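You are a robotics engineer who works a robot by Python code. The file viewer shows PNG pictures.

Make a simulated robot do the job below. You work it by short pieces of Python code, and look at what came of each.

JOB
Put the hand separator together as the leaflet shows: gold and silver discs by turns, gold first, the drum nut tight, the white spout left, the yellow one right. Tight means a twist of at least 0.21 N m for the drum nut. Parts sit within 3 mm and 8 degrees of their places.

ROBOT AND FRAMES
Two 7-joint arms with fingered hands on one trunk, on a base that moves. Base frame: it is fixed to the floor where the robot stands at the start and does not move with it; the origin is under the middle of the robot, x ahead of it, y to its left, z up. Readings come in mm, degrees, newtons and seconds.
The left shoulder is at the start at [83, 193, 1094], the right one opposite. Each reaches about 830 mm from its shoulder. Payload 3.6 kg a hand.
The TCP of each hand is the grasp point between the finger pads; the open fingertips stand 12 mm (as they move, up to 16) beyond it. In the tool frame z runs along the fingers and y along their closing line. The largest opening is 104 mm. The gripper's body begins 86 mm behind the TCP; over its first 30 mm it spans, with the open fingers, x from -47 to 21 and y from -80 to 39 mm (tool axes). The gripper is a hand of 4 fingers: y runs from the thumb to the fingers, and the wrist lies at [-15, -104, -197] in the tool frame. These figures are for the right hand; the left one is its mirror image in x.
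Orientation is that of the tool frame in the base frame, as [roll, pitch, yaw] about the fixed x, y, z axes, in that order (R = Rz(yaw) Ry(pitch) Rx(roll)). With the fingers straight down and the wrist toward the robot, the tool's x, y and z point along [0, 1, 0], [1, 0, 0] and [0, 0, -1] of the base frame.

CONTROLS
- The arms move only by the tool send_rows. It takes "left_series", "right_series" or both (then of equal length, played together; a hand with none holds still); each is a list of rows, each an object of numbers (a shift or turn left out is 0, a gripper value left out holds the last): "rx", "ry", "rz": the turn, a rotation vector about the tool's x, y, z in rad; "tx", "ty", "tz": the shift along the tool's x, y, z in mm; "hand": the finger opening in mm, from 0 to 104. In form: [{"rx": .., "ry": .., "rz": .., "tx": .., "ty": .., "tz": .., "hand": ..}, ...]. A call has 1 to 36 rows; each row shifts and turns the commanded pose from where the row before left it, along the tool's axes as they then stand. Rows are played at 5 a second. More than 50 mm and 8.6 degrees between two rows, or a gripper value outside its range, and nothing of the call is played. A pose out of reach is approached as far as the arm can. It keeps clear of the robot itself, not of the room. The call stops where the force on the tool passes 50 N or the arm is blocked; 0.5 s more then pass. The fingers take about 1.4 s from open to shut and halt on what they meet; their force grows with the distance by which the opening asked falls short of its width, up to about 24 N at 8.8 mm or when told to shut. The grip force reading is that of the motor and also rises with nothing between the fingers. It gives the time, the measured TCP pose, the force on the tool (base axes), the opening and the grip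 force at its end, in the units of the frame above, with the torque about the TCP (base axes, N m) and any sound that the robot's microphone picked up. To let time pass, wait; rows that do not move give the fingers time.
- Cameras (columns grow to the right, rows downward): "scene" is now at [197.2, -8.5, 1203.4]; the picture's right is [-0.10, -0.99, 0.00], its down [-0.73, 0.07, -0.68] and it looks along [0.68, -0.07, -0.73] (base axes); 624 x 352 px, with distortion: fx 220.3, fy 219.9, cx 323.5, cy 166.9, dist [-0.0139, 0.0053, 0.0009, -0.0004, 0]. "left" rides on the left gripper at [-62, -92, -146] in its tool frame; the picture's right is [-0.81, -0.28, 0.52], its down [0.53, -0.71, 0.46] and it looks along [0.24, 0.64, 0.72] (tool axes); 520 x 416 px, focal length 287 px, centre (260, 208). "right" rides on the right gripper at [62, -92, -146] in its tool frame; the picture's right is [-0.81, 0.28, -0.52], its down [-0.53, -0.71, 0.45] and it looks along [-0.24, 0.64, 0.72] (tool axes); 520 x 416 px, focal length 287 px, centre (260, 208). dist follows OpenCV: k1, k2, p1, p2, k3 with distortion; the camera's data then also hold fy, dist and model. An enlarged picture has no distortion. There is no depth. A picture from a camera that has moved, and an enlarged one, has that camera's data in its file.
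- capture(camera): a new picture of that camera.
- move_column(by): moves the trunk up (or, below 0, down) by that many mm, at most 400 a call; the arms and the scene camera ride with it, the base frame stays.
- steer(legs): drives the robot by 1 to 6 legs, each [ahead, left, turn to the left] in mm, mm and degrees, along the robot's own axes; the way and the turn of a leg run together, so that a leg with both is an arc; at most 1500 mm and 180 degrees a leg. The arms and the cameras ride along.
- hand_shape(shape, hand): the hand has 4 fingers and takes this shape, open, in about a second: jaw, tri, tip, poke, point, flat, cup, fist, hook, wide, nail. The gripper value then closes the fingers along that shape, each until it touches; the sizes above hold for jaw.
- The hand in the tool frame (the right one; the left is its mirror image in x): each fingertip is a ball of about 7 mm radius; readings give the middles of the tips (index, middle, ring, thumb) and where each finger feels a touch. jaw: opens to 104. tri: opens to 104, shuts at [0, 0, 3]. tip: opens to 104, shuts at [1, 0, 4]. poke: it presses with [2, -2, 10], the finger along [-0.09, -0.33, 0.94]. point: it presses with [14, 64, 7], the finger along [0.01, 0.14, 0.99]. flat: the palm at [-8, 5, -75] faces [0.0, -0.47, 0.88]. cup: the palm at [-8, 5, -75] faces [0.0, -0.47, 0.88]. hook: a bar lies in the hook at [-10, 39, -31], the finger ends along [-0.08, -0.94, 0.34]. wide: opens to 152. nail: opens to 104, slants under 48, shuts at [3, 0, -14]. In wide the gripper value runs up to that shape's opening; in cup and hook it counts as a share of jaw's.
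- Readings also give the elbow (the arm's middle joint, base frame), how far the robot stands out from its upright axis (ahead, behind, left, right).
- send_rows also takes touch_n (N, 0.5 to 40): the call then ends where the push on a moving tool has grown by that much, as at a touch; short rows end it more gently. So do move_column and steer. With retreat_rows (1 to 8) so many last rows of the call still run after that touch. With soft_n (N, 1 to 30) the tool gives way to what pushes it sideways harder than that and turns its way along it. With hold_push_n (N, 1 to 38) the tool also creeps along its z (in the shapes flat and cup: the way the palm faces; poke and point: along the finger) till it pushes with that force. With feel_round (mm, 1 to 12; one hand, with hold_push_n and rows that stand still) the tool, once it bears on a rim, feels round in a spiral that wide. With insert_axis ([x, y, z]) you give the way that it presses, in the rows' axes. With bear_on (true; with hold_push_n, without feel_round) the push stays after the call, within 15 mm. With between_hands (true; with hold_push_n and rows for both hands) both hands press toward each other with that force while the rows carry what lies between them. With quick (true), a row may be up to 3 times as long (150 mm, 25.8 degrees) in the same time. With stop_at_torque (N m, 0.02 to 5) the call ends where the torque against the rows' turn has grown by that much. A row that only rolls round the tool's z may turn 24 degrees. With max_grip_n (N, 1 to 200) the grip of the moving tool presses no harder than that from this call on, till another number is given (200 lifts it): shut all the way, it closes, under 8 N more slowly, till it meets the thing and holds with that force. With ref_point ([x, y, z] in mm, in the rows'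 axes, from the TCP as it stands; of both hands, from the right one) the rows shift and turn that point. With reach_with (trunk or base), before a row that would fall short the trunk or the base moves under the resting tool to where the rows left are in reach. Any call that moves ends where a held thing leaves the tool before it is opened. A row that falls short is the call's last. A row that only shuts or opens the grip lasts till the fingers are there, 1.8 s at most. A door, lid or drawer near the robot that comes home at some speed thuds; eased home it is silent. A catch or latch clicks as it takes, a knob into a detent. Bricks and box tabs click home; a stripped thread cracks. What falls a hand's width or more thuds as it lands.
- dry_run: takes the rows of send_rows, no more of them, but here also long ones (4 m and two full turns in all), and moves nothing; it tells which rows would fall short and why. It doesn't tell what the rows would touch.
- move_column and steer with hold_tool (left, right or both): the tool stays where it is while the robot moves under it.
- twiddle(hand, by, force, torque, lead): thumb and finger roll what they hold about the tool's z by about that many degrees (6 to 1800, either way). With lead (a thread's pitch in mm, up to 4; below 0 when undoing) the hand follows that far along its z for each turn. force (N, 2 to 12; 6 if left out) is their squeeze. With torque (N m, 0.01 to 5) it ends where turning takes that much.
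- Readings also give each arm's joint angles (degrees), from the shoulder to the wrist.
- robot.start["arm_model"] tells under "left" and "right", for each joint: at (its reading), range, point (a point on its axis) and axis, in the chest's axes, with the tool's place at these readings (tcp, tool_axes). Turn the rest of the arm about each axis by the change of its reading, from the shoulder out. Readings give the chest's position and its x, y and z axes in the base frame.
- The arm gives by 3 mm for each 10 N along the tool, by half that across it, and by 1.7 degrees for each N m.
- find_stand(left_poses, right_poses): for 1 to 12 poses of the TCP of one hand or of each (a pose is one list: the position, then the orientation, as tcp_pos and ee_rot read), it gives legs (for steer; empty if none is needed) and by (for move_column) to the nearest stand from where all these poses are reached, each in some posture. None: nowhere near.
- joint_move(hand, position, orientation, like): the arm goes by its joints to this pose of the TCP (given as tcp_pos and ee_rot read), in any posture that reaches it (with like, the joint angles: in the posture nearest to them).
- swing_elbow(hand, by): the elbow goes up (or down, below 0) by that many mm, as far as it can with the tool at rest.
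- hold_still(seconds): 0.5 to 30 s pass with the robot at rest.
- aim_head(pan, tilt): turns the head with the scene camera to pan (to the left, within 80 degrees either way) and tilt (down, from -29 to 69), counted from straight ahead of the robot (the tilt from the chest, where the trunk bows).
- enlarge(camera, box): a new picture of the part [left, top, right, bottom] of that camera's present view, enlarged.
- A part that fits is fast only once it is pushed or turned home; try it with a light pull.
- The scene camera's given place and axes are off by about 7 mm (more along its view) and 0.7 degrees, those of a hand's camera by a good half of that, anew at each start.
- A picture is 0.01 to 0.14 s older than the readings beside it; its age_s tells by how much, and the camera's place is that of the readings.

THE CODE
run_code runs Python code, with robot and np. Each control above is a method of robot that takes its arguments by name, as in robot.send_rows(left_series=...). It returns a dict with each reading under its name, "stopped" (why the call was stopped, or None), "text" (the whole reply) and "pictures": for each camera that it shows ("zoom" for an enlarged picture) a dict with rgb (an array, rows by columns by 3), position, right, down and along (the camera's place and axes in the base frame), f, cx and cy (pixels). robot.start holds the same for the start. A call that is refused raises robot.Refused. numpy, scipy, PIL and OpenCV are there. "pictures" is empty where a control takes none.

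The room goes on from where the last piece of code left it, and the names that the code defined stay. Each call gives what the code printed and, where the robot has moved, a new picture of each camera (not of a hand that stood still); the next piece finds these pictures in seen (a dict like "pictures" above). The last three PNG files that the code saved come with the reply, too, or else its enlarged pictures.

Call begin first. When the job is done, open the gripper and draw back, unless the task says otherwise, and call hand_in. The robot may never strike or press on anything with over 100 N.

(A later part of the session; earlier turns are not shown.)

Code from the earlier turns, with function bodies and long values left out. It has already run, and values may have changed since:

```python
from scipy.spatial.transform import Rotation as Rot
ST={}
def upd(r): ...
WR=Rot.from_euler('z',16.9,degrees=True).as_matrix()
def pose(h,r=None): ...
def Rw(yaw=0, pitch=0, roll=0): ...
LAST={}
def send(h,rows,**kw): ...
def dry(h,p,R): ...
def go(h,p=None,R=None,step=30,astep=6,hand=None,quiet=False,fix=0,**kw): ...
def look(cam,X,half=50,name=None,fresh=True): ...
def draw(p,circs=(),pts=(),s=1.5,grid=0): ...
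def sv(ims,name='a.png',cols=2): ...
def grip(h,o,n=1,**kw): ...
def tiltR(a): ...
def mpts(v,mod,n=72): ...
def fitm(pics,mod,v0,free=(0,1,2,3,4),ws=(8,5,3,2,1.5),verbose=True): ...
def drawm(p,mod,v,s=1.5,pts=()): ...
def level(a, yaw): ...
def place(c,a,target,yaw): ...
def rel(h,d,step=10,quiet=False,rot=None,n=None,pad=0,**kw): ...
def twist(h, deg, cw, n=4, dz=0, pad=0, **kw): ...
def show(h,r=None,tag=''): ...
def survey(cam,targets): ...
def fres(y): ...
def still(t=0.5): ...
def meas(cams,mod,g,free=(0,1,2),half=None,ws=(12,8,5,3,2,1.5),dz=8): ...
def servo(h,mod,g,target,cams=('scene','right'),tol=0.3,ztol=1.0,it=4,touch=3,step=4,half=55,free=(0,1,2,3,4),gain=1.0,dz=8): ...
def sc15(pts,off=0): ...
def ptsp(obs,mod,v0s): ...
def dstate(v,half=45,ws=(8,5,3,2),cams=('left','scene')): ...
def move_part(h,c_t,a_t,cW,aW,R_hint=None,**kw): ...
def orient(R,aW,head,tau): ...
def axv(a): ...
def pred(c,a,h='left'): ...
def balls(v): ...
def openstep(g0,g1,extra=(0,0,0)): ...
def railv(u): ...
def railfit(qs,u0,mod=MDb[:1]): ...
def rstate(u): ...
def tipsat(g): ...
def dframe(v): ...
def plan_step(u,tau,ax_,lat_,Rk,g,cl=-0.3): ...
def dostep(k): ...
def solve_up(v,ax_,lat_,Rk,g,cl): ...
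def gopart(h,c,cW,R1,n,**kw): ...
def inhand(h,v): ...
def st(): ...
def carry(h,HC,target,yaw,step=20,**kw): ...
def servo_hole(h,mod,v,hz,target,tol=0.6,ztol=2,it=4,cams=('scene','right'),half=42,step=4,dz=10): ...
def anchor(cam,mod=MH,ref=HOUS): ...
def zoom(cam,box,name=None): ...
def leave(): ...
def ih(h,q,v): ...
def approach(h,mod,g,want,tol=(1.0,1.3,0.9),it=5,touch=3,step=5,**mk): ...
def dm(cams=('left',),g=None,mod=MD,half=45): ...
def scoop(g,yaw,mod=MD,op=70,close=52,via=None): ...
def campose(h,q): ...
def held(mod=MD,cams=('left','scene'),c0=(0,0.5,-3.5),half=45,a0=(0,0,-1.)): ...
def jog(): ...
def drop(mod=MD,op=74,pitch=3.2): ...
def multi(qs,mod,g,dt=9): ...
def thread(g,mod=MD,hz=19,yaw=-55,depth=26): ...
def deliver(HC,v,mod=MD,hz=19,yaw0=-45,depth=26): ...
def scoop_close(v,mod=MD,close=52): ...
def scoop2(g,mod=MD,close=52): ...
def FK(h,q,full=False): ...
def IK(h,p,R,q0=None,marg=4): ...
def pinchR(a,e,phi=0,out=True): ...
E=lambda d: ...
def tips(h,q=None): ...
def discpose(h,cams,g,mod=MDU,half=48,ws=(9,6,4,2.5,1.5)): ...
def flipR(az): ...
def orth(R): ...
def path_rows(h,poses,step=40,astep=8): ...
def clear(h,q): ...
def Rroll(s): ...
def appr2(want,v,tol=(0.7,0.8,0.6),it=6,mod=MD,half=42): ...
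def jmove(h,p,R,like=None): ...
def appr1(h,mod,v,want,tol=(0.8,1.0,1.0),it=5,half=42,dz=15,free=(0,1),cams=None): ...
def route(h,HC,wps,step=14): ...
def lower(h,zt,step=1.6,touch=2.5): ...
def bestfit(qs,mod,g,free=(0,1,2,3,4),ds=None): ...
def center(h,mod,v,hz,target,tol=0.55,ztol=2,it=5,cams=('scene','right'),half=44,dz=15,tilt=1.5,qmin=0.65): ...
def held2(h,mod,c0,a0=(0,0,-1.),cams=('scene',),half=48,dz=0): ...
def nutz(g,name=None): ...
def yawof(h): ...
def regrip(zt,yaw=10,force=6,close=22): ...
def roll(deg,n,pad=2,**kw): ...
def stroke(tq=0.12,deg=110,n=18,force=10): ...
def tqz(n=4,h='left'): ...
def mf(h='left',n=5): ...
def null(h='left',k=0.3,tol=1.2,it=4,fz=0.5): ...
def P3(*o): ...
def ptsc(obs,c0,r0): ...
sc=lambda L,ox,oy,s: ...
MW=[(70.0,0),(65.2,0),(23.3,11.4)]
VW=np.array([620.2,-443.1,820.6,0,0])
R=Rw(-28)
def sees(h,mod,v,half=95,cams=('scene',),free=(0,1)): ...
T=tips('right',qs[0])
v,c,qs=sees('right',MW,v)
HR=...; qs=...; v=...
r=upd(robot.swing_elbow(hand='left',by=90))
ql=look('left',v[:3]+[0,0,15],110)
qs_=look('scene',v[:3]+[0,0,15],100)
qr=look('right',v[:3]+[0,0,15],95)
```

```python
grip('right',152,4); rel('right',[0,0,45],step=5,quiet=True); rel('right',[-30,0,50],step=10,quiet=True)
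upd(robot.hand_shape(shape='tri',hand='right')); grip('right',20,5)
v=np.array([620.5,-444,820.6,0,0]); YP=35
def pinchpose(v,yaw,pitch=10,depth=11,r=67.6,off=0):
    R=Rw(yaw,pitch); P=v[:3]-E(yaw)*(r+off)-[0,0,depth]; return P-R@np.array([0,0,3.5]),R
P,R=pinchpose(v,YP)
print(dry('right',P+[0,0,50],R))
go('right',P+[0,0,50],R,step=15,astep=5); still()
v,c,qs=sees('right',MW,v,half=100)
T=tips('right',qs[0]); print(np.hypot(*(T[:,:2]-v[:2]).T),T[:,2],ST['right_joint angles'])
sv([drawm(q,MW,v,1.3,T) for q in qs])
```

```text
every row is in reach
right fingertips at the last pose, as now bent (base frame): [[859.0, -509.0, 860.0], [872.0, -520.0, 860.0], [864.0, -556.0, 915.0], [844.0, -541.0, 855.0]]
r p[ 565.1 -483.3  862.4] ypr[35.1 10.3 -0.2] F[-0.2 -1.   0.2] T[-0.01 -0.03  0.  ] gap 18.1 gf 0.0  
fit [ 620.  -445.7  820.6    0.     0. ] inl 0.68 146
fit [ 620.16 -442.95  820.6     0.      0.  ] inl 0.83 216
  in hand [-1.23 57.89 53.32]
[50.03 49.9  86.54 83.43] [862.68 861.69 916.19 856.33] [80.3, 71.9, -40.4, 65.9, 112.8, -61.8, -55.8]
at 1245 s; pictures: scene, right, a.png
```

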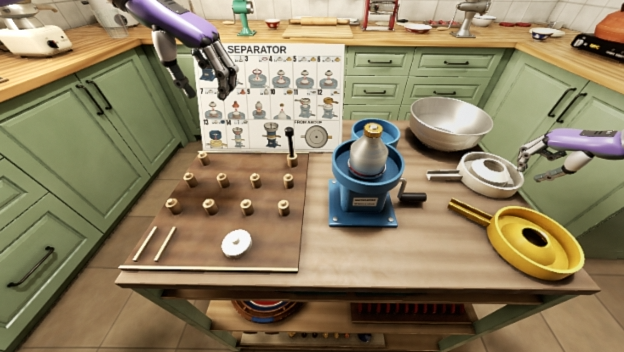

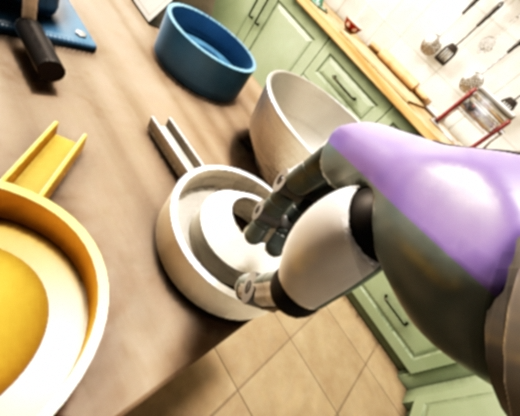

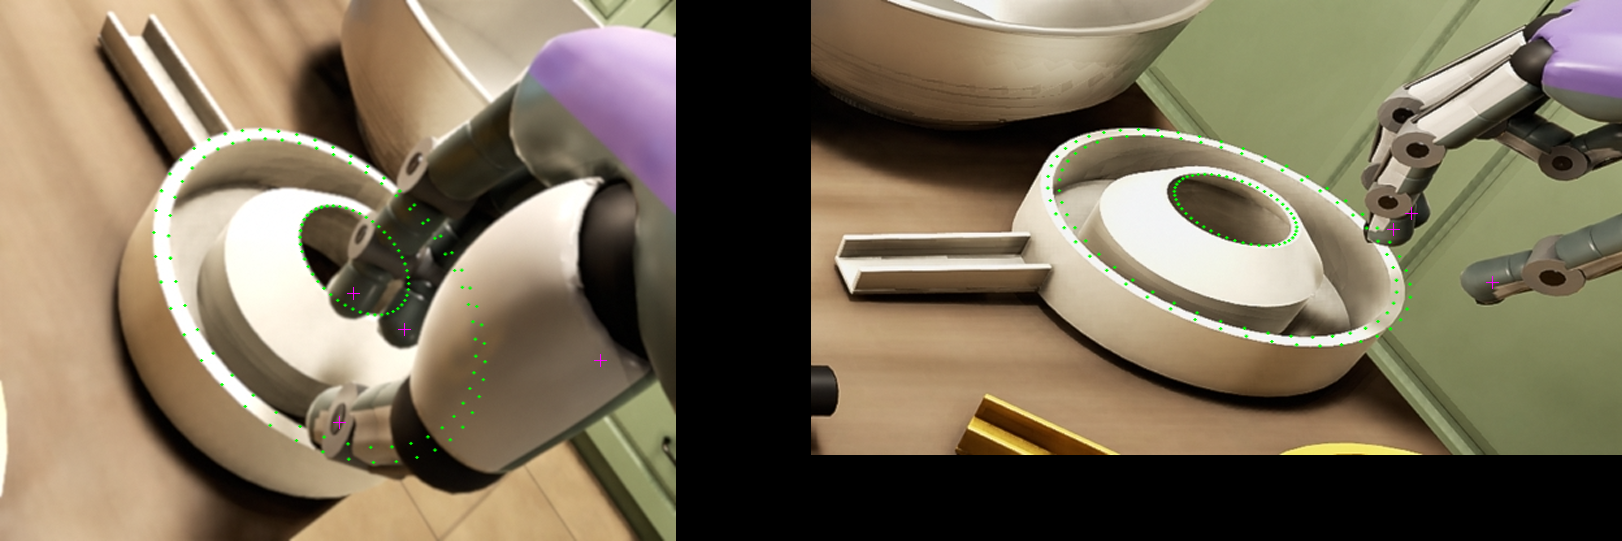

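```python
grip('right',13,4); print(ST['right_fingertips'])
P,R=pinchpose(v,YP,depth=10); cP=R.T@(v[:3]-P); print(cP)
def appr3(h,mod,v,want,tol=0.9,it=4,half=90):
    for i in range(it+1):
        q=look(h,v[:3],half); v=fitm([q],mod,v,free=(0,1),ws=(12,8,5,3,2)); c=ih(h,q,v)[0]; d=pose(h)[1]@(c-want); n=np.linalg.norm(d); print('  err',d)
        if (np.hypot(*d[:2])<tol and abs(d[2])<1.5) or i==it or fitm.q<0.55 or np.hypot(*d[:2])>12: break
        r=rel(h,d*(1 if n>4 else 0.7),step=4 if n>8 else 1.5,pad=3,touch_n=2.5,quiet=True)
        if r['stopped']: break
    return v,q,d
v,q,d=appr3('right',MW,v,cP+R.T@np.array([0,0,-24.]))
if np.hypot(*d[:2])<1.5:
    r=rel('right',[0,0,-24+d[2]],step=2,touch_n=2,pad=3)
v,c,qs=sees('right',MW,v,half=90); T=tips('right',qs[0]); print(np.hypot(*(T[:,:2]-v[:2]).T),T[:,2],LAST['r'].get('right_touch'))
sv([drawm(qs[0],MW,v,1.3,T),draw(look('scene',P,45),(),(),1.3)])
```

```text
[[8.5, 13.8, 4.1], [-8.6, 12.6, 4.9], [-24.7, -7.7, -55.4], [-0.4, -13.8, 4.2]]
[-0.   68.31  5.39]
fit [ 620.02 -445.64  820.6     0.      0.  ] inl 0.75 147
  err [ -0.74  -2.04 -25.  ]
fit [ 618.59 -445.1   820.6     0.      0.  ] inl 0.68 146
  err [-0.93  0.85  0.93]
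fit [ 619.41 -445.88  820.6     0.      0.  ] inl 0.57 140
  err [ 0.52 -0.09  0.61]
r p[ 563.7 -485.   814.2] ypr[35.1 10.2 -0.3] Fm[ 0.1 -0.1  0.5] T[0.01 0.01 0.01] gap 12.5 gf 0.1 -x-- 
fit [ 618.61 -446.18  820.6     0.      0.  ] inl 0.72 139
fit [ 620.2  -442.93  820.6     0.      0.  ] inl 0.74 215
  in hand [-0.29 67.28  5.47]
[53.58 54.54 88.08 79.99] [812.31 811.38 867.13 807.3 ] [None, [-7.2, 32.7, 1.6], None, None]
at 1253 s; pictures: scene, right, a.png
```

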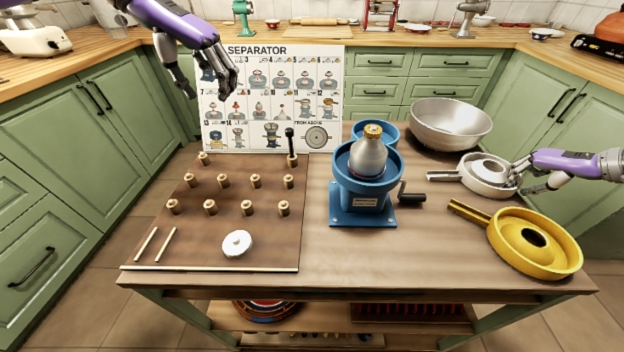

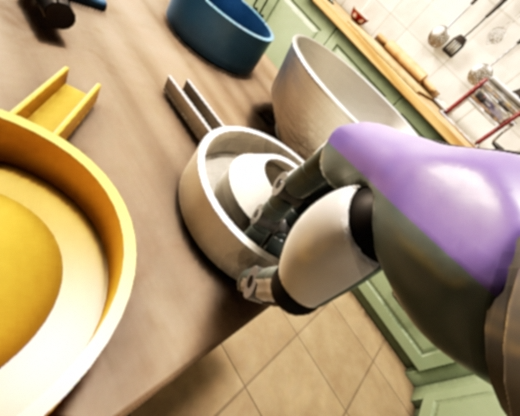

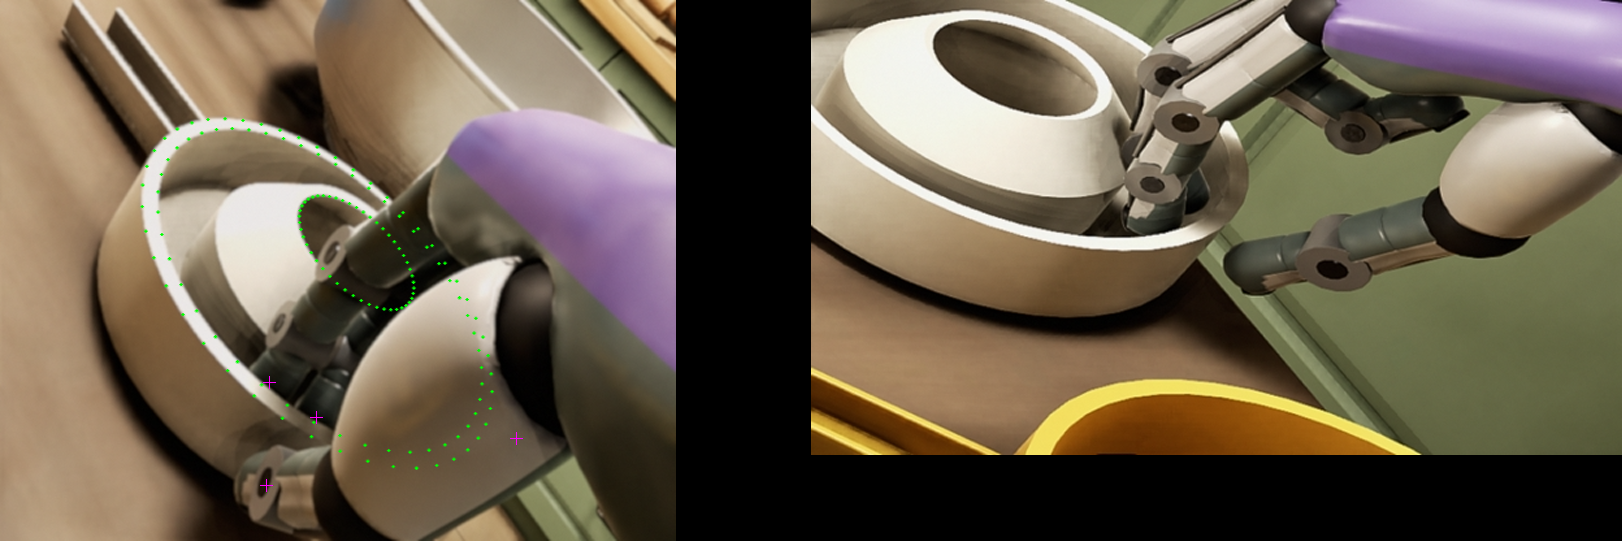

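```python
grip('right',0,6,max_grip_n=24); show('right'); print(LAST['r'].get('right_touch'),ST['right_fingertips'])
for k in range(3):
    rel('right',[0,0,6],step=1.5,pad=4); print(LAST['r'].get('right_touch'))
    HR,v,qs=held2('right',MW,c,a0=R.T@np.array([0,0,1.]) if k==0 else HR[1],half=95); c=HR[0]
sv([drawm(q,MW,v,1.3) for q in qs])
```

```text
r p[ 563.7 -485.1  813.8] ypr[35.  10.2 -0.2] Fm[-0.1  0.   0.5] T[ 0.01  0.02 -0.02] gap 0.0 gf 23.5 xx-x 
[[3.8, 2.8, 3.1], [-5.5, 2.3, 1.8], None, [0.0, -1.9, 3.0]] [[5.0, 5.6, 4.0], [-6.1, 4.7, 2.5], [-26.2, -5.9, -64.0], [0.0, -7.0, 1.5]]
r p[ 564.1 -485.   819.9] ypr[35.  10.2 -0.2] Fm[ 0.3 -0.2 -0.8] T[-0.02  0.06 -0.06] gap 0.0 gf 24.4 xx-x 
[[11.6, -0.2, 2.4], [-14.6, 1.3, 2.3], None, [-2.0, -2.3, 3.3]]
best [ 616.02 -441.25  822.86   -2.55    1.05] q 0.75
   held [ 5.16 67.18  9.58] [ 0.02  0.22 -0.98]
r p[ 562.7 -485.   825.2] ypr[35.  10.2 -0.2] Fm[ 0.1  0.1 -0.4] T[0.01 0.07 0.01] gap 0.0 gf 23.9 xx-x 
[[10.1, 2.5, 4.5], [-9.6, 3.2, 3.6], None, [-1.3, -1.6, 4.4]]
best [ 619.09 -442.15  824.81   -3.69    3.43] q 0.71
   held [ 4.34 68.87 13.04] [ 0.01  0.26 -0.97]
r p[ 563.3 -485.3  832.3] ypr[35.  10.2 -0.2] Fm[-0.1  0.1 -0.7] T[-0.    0.03  0.03] gap 0.0 gf 23.7 xx-x 
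[[9.3, 3.3, 4.3], [-9.3, 3.7, 2.6], None, [-0.8, -0.7, 2.8]]
best [ 617.42 -440.62  831.27   -5.01    5.4 ] q 0.76
   held [ 4.83 68.78 12.55] [ 0.01  0.3  -0.95]
at 1261 s; pictures: scene, right, a.png
```

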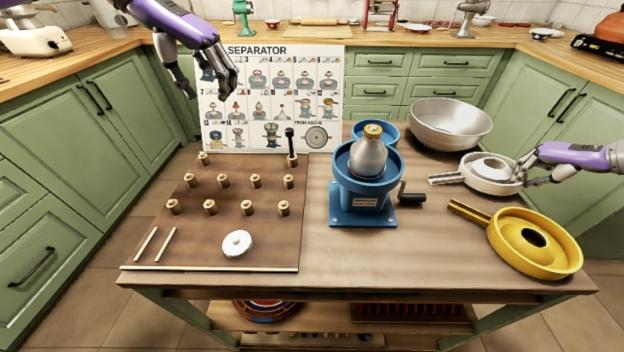

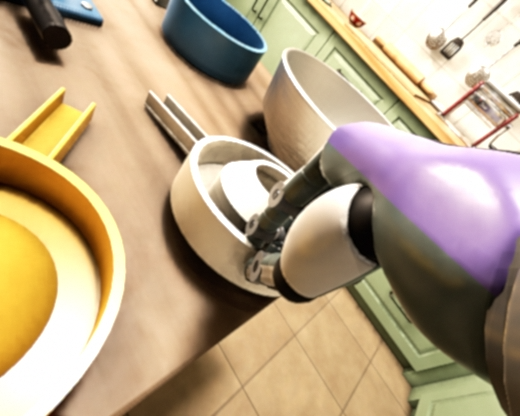

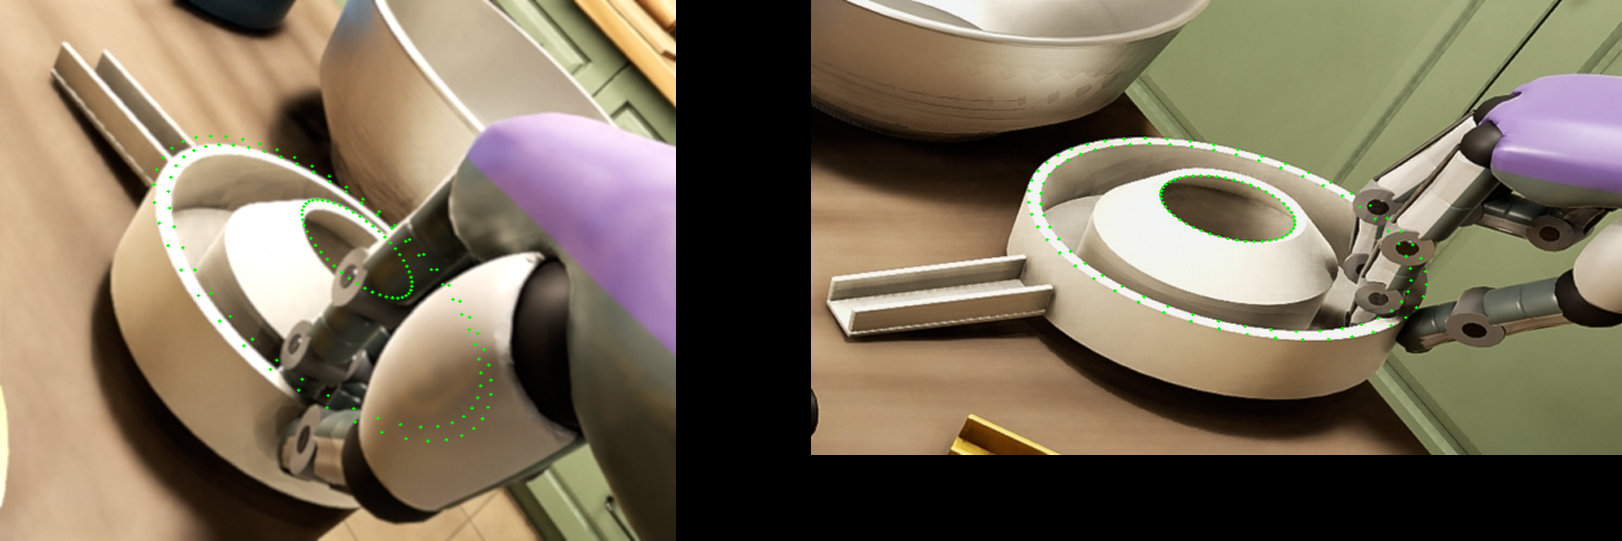

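```python
def wrench(h,n=6):
    F=[];T=[]
    for i in range(n):
        r=send(h,[dict(tx=0.0)]*2); F.append(r[h+'_contact_force']); T.append(r[h+'_ft_torque'])
    return WR.T@np.mean(F,0),WR.T@np.mean(T,0)
p,R0=pose('right')
go('right',p,Rw(YP,18),astep=2); 
HR,v,qs=held2('right',MW,HR[0],HR[1],half=95); print(wrench('right'))
HR,v,qs=held2('right',MW,HR[0],HR[1],half=95); print(LAST['r'].get('right_touch'),ST['right_fingertips'])
sv([drawm(q,MW,v,1.3) for q in qs])
```

```text
r p[ 563.5 -484.8  832.7] ypr[35.1 17.9  0.1] F[ 0.6 -0.5 -1.3] T[-0.03  0.07 -0.02] gap 0.0 gf 24.3 xx-x 
best [ 621.7  -446.39  841.01   -0.15   -0.9 ] q 0.80
   held [-0.64 67.67 12.92] [ 0.01  0.3  -0.95]
(array([ 0.55, -0.1 , -0.82]), array([-0.03,  0.05, -0.01]))
best [ 621.22 -445.51  840.79   -0.5    -1.24] q 0.79
   held [ 0.16 67.74 13.04] [ 0.02  0.29 -0.95]
[[7.7, 3.3, 1.6], [-8.4, 2.8, 1.8], None, [-1.3, -2.2, 4.8]] [[6.9, 6.9, 5.8], [-8.8, 6.3, 3.6], [-25.3, -5.3, -66.2], [-0.3, -5.8, 2.9]]
at 1265 s; pictures: scene, right, a.png
```

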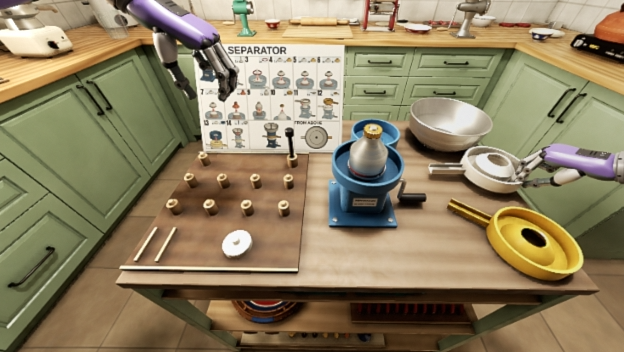

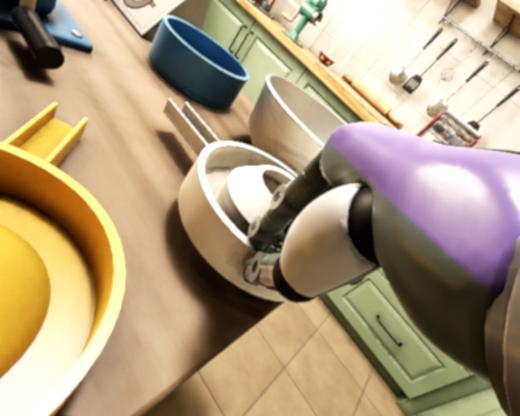

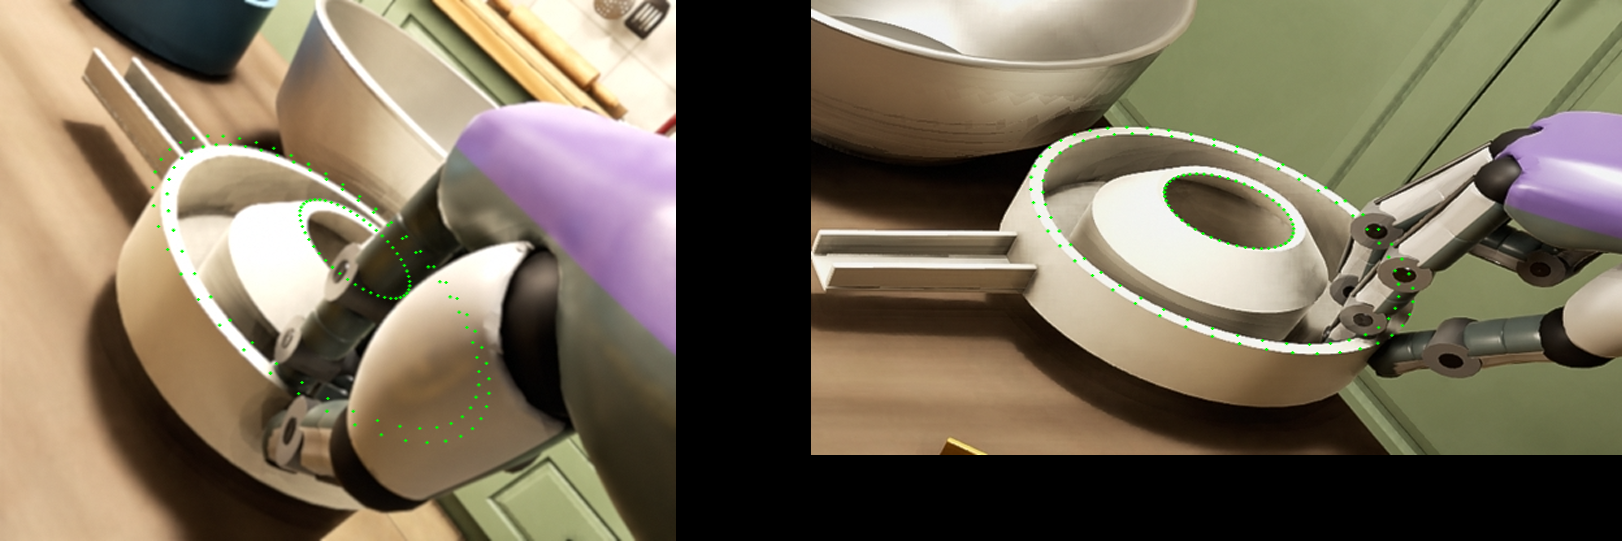

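```python
r=rel('right',[-35,5,0],step=7,quiet=True)
if not r['stopped']: r=rel('right',[-20,0,215],step=14,quiet=True)
p,R=pose('right'); cW=p+R@HR[0]; print(cW)
if not r['stopped']:
    tgt=np.array([541,-97.5,1055]); print(dry('right',tgt-R@HR[0],R))
    r=go('right',tgt-R@HR[0],R,step=14); still()
anchor('scene'); anchor('left')
HR2,v,qs=held2('right',MW,HR[0],HR[1],half=100,cams=('scene','left'))
sv([drawm(q,MW,v,1.3) for q in qs])
```

```text
[ 563.69 -443.47 1055.39]
every row is in reach
right fingertips at the last pose, as now bent (base frame): [[677.0, -207.0, 1043.0], [690.0, -217.0, 1044.0], [683.0, -252.0, 1108.0], [675.0, -221.0, 1043.0]]
r p[ 487.3 -134.2 1045.1] ypr[35.  17.7  0.1] F[ 0.4 -0.4 -0.3] T[-0.05  0.06  0.01] gap 0.0 gf 24.3 xx-x 
anchor scene [-0.26 -0.03  0.  ] q 0.95
anchor left [-1.14  0.57  0.  ] q 0.98
best [ 543.89  -96.75 1050.56   -2.45   -1.63] q 0.79
   held [-1.34 66.58 16.32] [ 0.05  0.31 -0.95]
at 1277 s; pictures: scene, right, a.png
```

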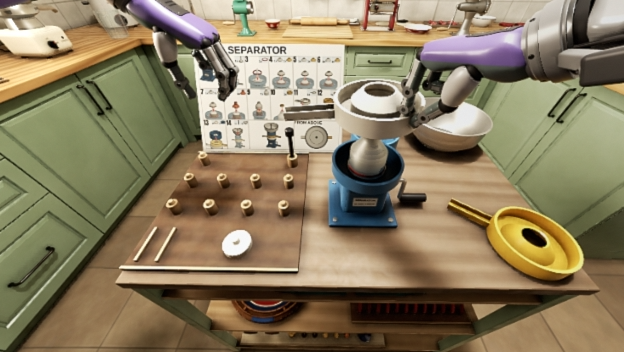

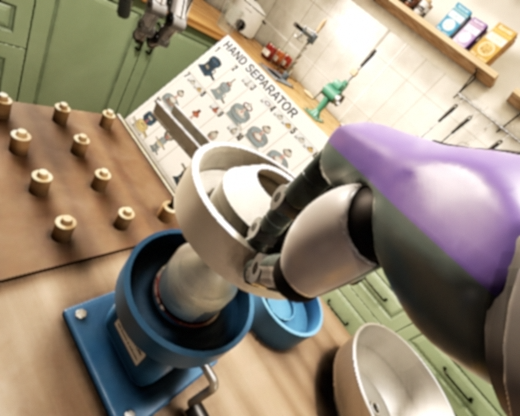

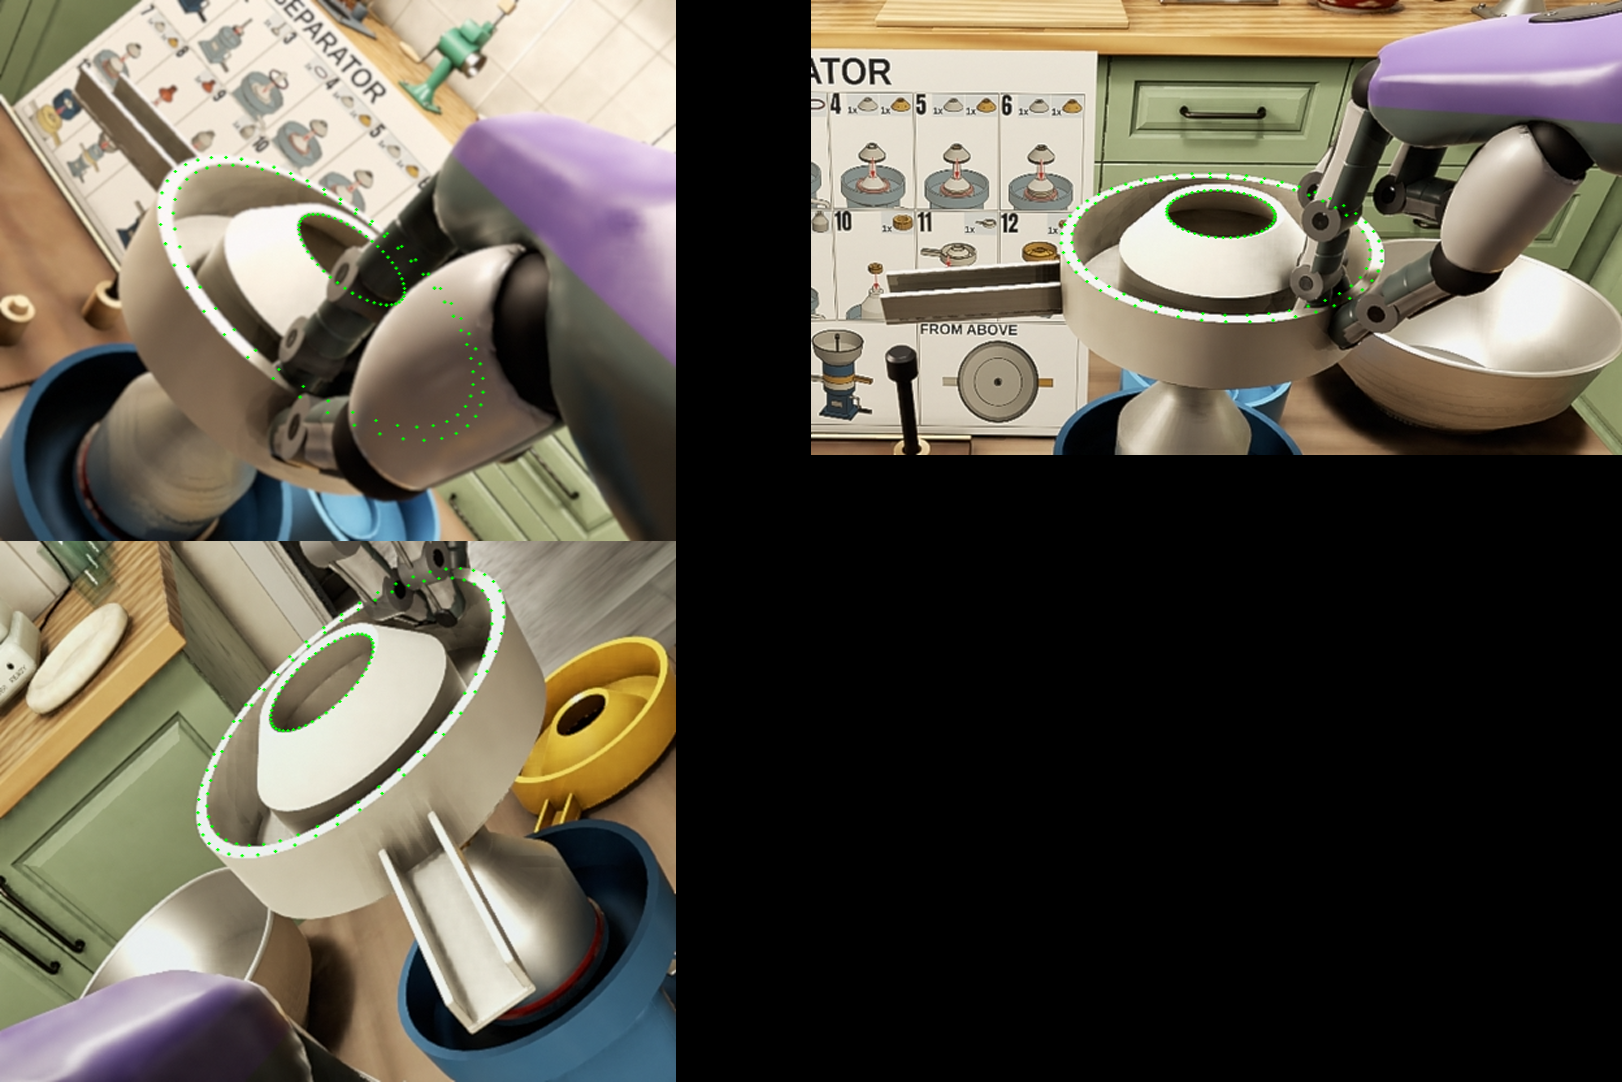

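```python
a1=P3((qs[2],451/1.3,(1006-541)/1.3),(qs[1],(887-811)/1.3,273/1.3))
a2=P3((qs[2],515/1.3,(962-541)/1.3),(qs[1],(882-811)/1.3,293/1.3))
Rt=tiltR(v[3:5]); m=Rt.T@((a1+a2)/2-v[:3]); az=np.degrees(np.arctan2(m[1],m[0])); print(m,az)
TIP=np.array([np.hypot(*m[:2]),m[2]])
for hh in(28,30,32):
    vv=fitm(qs[1:],[(70,-hh)],v,free=(2,),ws=(6,4,2.5)); print(hh,'->',hh+v[2]-vv[2])
# level and turn
p,R=pose('right'); Q=Rot.from_euler('z',89-az,degrees=True).as_matrix()@Rt.T; c0=v[:3]; c1=np.array([541,-97.5,1030.])
r=go('right',c1+Q@(p-c0),Q@R,step=4,astep=1,touch_n=3); still()
ok,v,qs=center('right',MW,np.r_[c1,0,0],0,[541,-97.5,1000],tol=1.2,cams=('scene','left'),half=95,dz=0,tilt=1.2,qmin=0.6)
sv([drawm(q,MW,v,1.3) for q in qs])
```

```text
[ 558.15   56.43 1024.25] [0.74 0.74]
[ 536.11   56.53 1024.46] [1.84 1.84]
[  2.58 154.21 -19.7 ] 89.04016645693143
fit [ 543.89  -96.75 1046.22   -2.45   -1.63] inl 0.52 104
28 -> 32.339877719593005
fit [ 543.89  -96.75 1048.13   -2.45   -1.63] inl 0.54 103
30 -> 32.4330482621192
fit [ 543.89  -96.75 1050.09   -2.45   -1.63] inl 0.52 103
32 -> 32.47082582471057
r p[ 485.2 -136.  1024.4] ypr[34.  18.   3.2] F[-0.3  0.7 -1.4] T[-0.01  0.01 -0.04] gap 0.0 gf 24.2 xx-x 
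best [ 541.85  -97.56 1031.03   -0.07   -0.25] q 0.82
   off [ 0.85 -0.06 31.03] tilt 0.3
best [542.52 -97.35 999.95  -0.13  -0.38] q 0.81
   off [ 1.52  0.15 -0.05] tilt 0.4
best [ 540.58  -97.33 1000.69   -0.15   -0.33] q 0.78
   off [-0.42  0.17  0.69] tilt 0.4
at 1283 s; pictures: scene, right, a.png
```

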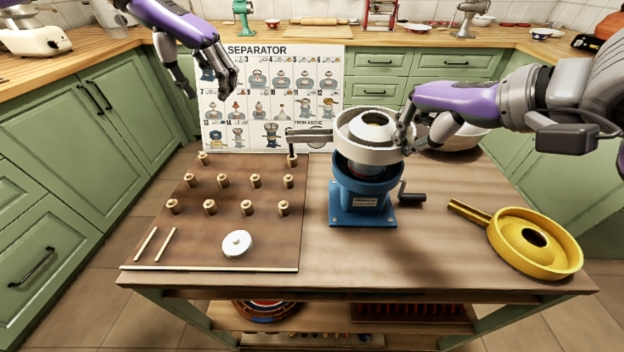

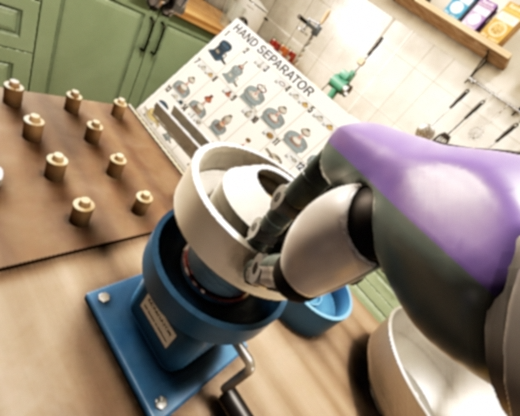

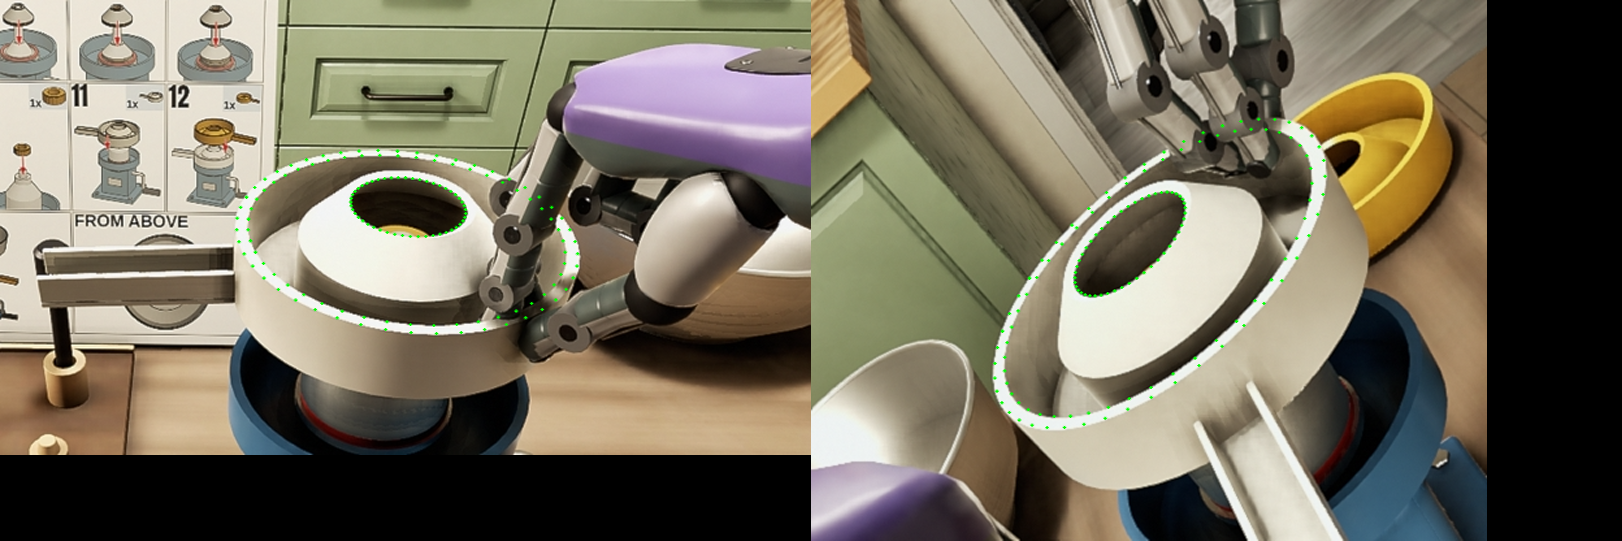

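```python
MW2=MW+[(70,-32.4)]
ok,v,qs=center('right',MW,v,0,[540.95,-97.47,966],tol=0.6,cams=('scene','left'),half=95,dz=-10,tilt=1.0,qmin=0.6)
if ok:
    z0=pose('right')[0][2]; r=lower('right',z0-(v[2]-953.6)-1.5,step=1.0,touch=2.5); show('right')
    qs=[look(c_,[541,-97.5,945],95) for c_ in('scene','left')]
    v=bestfit(qs,MW,[541,-97.5,v[2]-(z0-pose('right')[0][2]),0,0])
sv([drawm(q,MW2,v,1.3) for q in qs])
```

```text
best [ 540.56  -97.26 1000.74   -0.18   -0.31] q 0.80
   off [-0.39  0.21 34.74] tilt 0.4
best [540.02 -95.75 959.46  -2.99   4.1 ] q 0.77
   off [-0.93  1.72 -6.54] tilt 5.1
best [536.36 -91.77 963.95  -2.49   0.19] q 0.74
   off [-4.59  5.7  -2.05] tilt 2.5
best [542.21 -98.83 965.54   0.68   0.34] q 0.76
   off [ 1.26 -1.36 -0.46] tilt 0.8
best [540.96 -97.43 966.46   0.67   0.01] q 0.75
   off [0.01 0.04 0.46] tilt 0.7
r p[ 488.7 -141.8  948.5] ypr[33.  24.6  5.6] F[-1.5  0.   0.6] T[-0.01  0.1  -0.03] gap 0.0 gf 23.7 xx-x {'stopped': 'stopped in row 14 (right hand): the force on the tool changed by as much as was asked; the commanded pose now '}
r p[ 488.7 -141.8  948.5] ypr[33.  24.6  5.6] F[-1.5  0.   0.6] T[-0.01  0.1  -0.03] gap 0.0 gf 23.7 xx-x {'stopped': 'stopped in row 14 (right hand): the force on the tool changed by as much as was asked; the commanded pose now '}
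best [541.08 -98.1  956.32   1.19  -2.2 ] q 0.74
at 1293 s; pictures: scene, right, a.png
```

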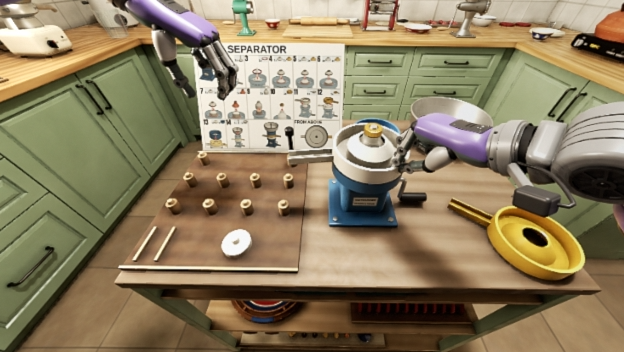

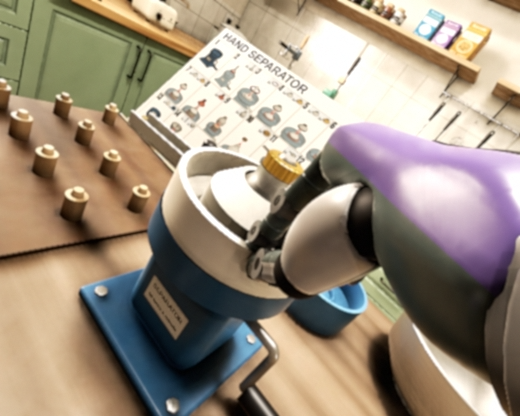

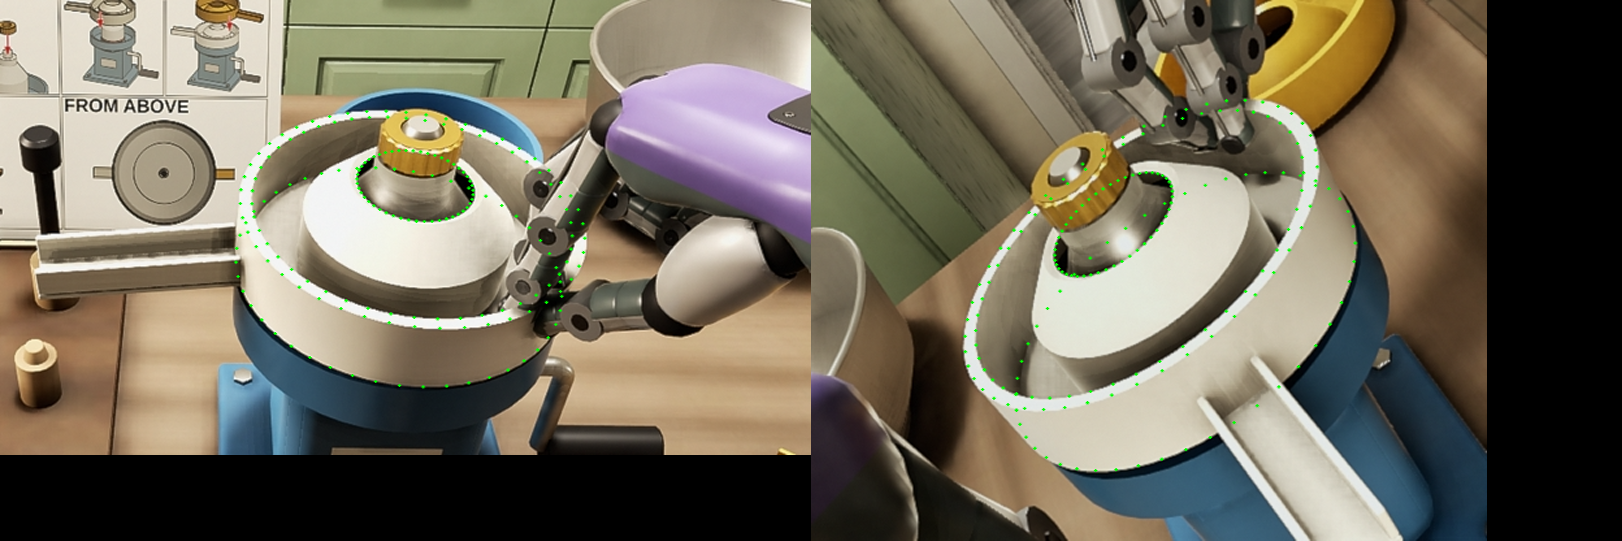

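```python
qt=[look(c_,[535,20,935],70) for c_ in('scene','left')]
def tippts(v,az,tip=TIP,w=11.0):
    Rt=tiltR(v[3:5]); e=E(az); t=E(az-90)
    return [v[:3]+Rt@(e*tip[0]+t*s*w+[0,0,tip[1]]) for s in(1,-1)]+[v[:3]+Rt@(e*69.2+t*s*w+[0,0,tip[1]+4.5]) for s in(1,-1)]
sv([draw(q,(),tippts(v,89),1.5) for q in qt])
```

```text
at 1293 s; pictures: a.png
```

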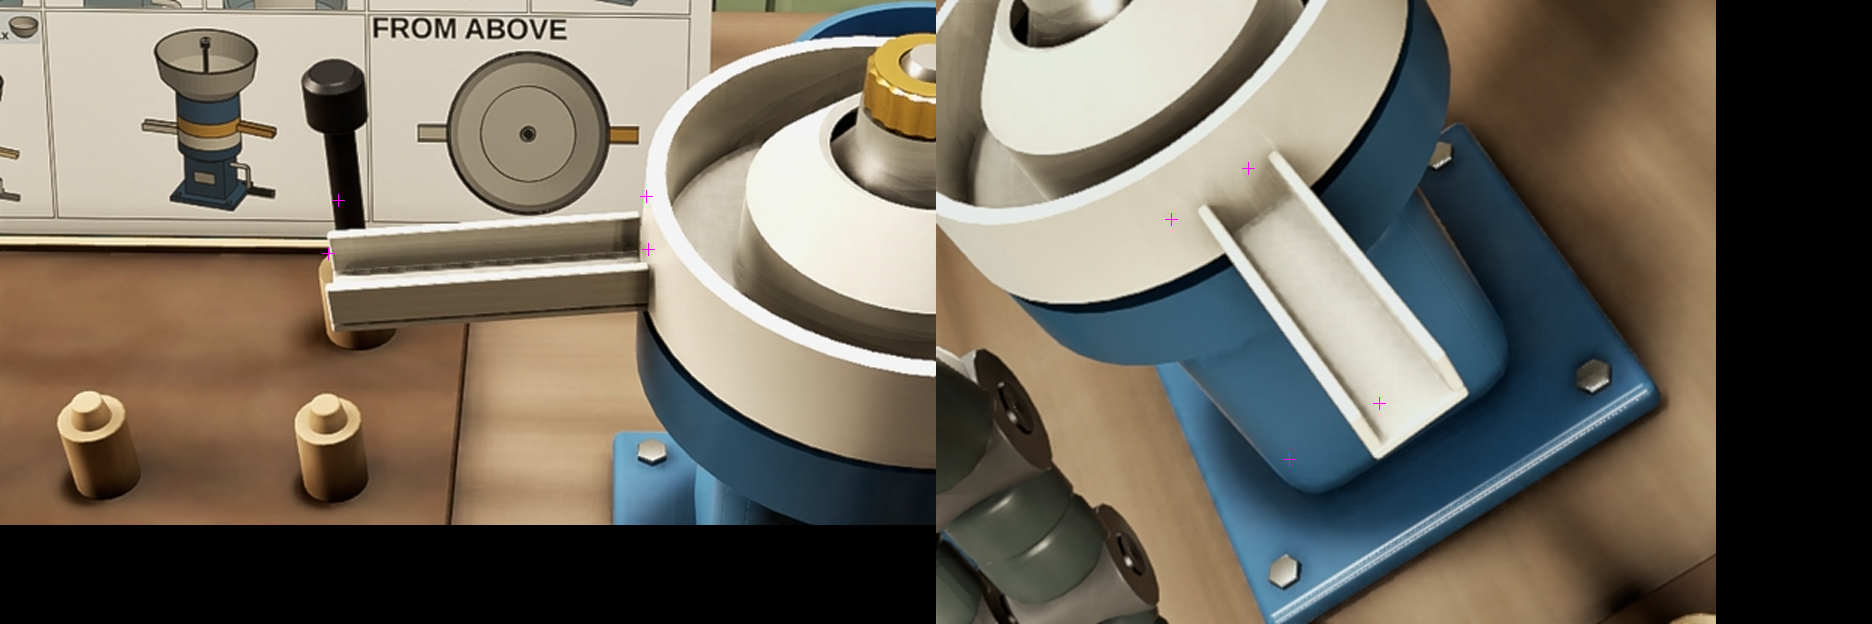

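```python
a1=P3((qt[1],(1364-936)/1.5,422/1.5),(qt[0],329/1.5,233/1.5))
a2=P3((qt[1],(1441-936)/1.5,358/1.5),(qt[0],326/1.5,286/1.5))
m=tiltR(v[3:5]).T@((a1+a2)/2-v[:3]); az=np.degrees(np.arctan2(m[1],m[0])); print(m,az)
r=twist('right',89-az,[541,-97.5],n=6,pad=3,touch_n=4); show('right',r)
grip('right',8,3); grip('right',12,3); show('right'); print(LAST['r'].get('right_touch'),LAST['r'].get('heard'))
qs=[look(c_,[541,-97.5,945],95) for c_ in('scene','left')]
v=bestfit(qs,MW,[541,-97.5,954,0,0])
qt=[look(c_,[535,20,935],70) for c_ in('scene','left')]
sv([drawm(q,MW2,v,1.3) for q in qs]+[draw(q,(),tippts(v,89),1.3) for q in qt])
```

```text
[538.96  57.71 940.2 ] [1.5 1.5]
[518.36  55.64 940.  ] [0.57 0.57]
[-13.1  154.41 -18.94] 94.84879725467295
r p[ 484.5 -137.1  947.7] ypr[27.2 24.5  5.8] Fm[ 0.2 -0.2 -0.2] T[-0.04  0.07  0.01] gap 0.0 gf 23.8 xx-x 
r p[ 484.6 -136.9  947.5] ypr[27.1 24.5  5.9] Fm[ 0.1  0.2 -0.4] T[0.01 0.01 0.  ] gap 12.7 gf 0.1  
None None
best [539.88 -97.05 953.43  -0.43  -0.27] q 0.71
at 1298 s; pictures: scene, right, a.png
```

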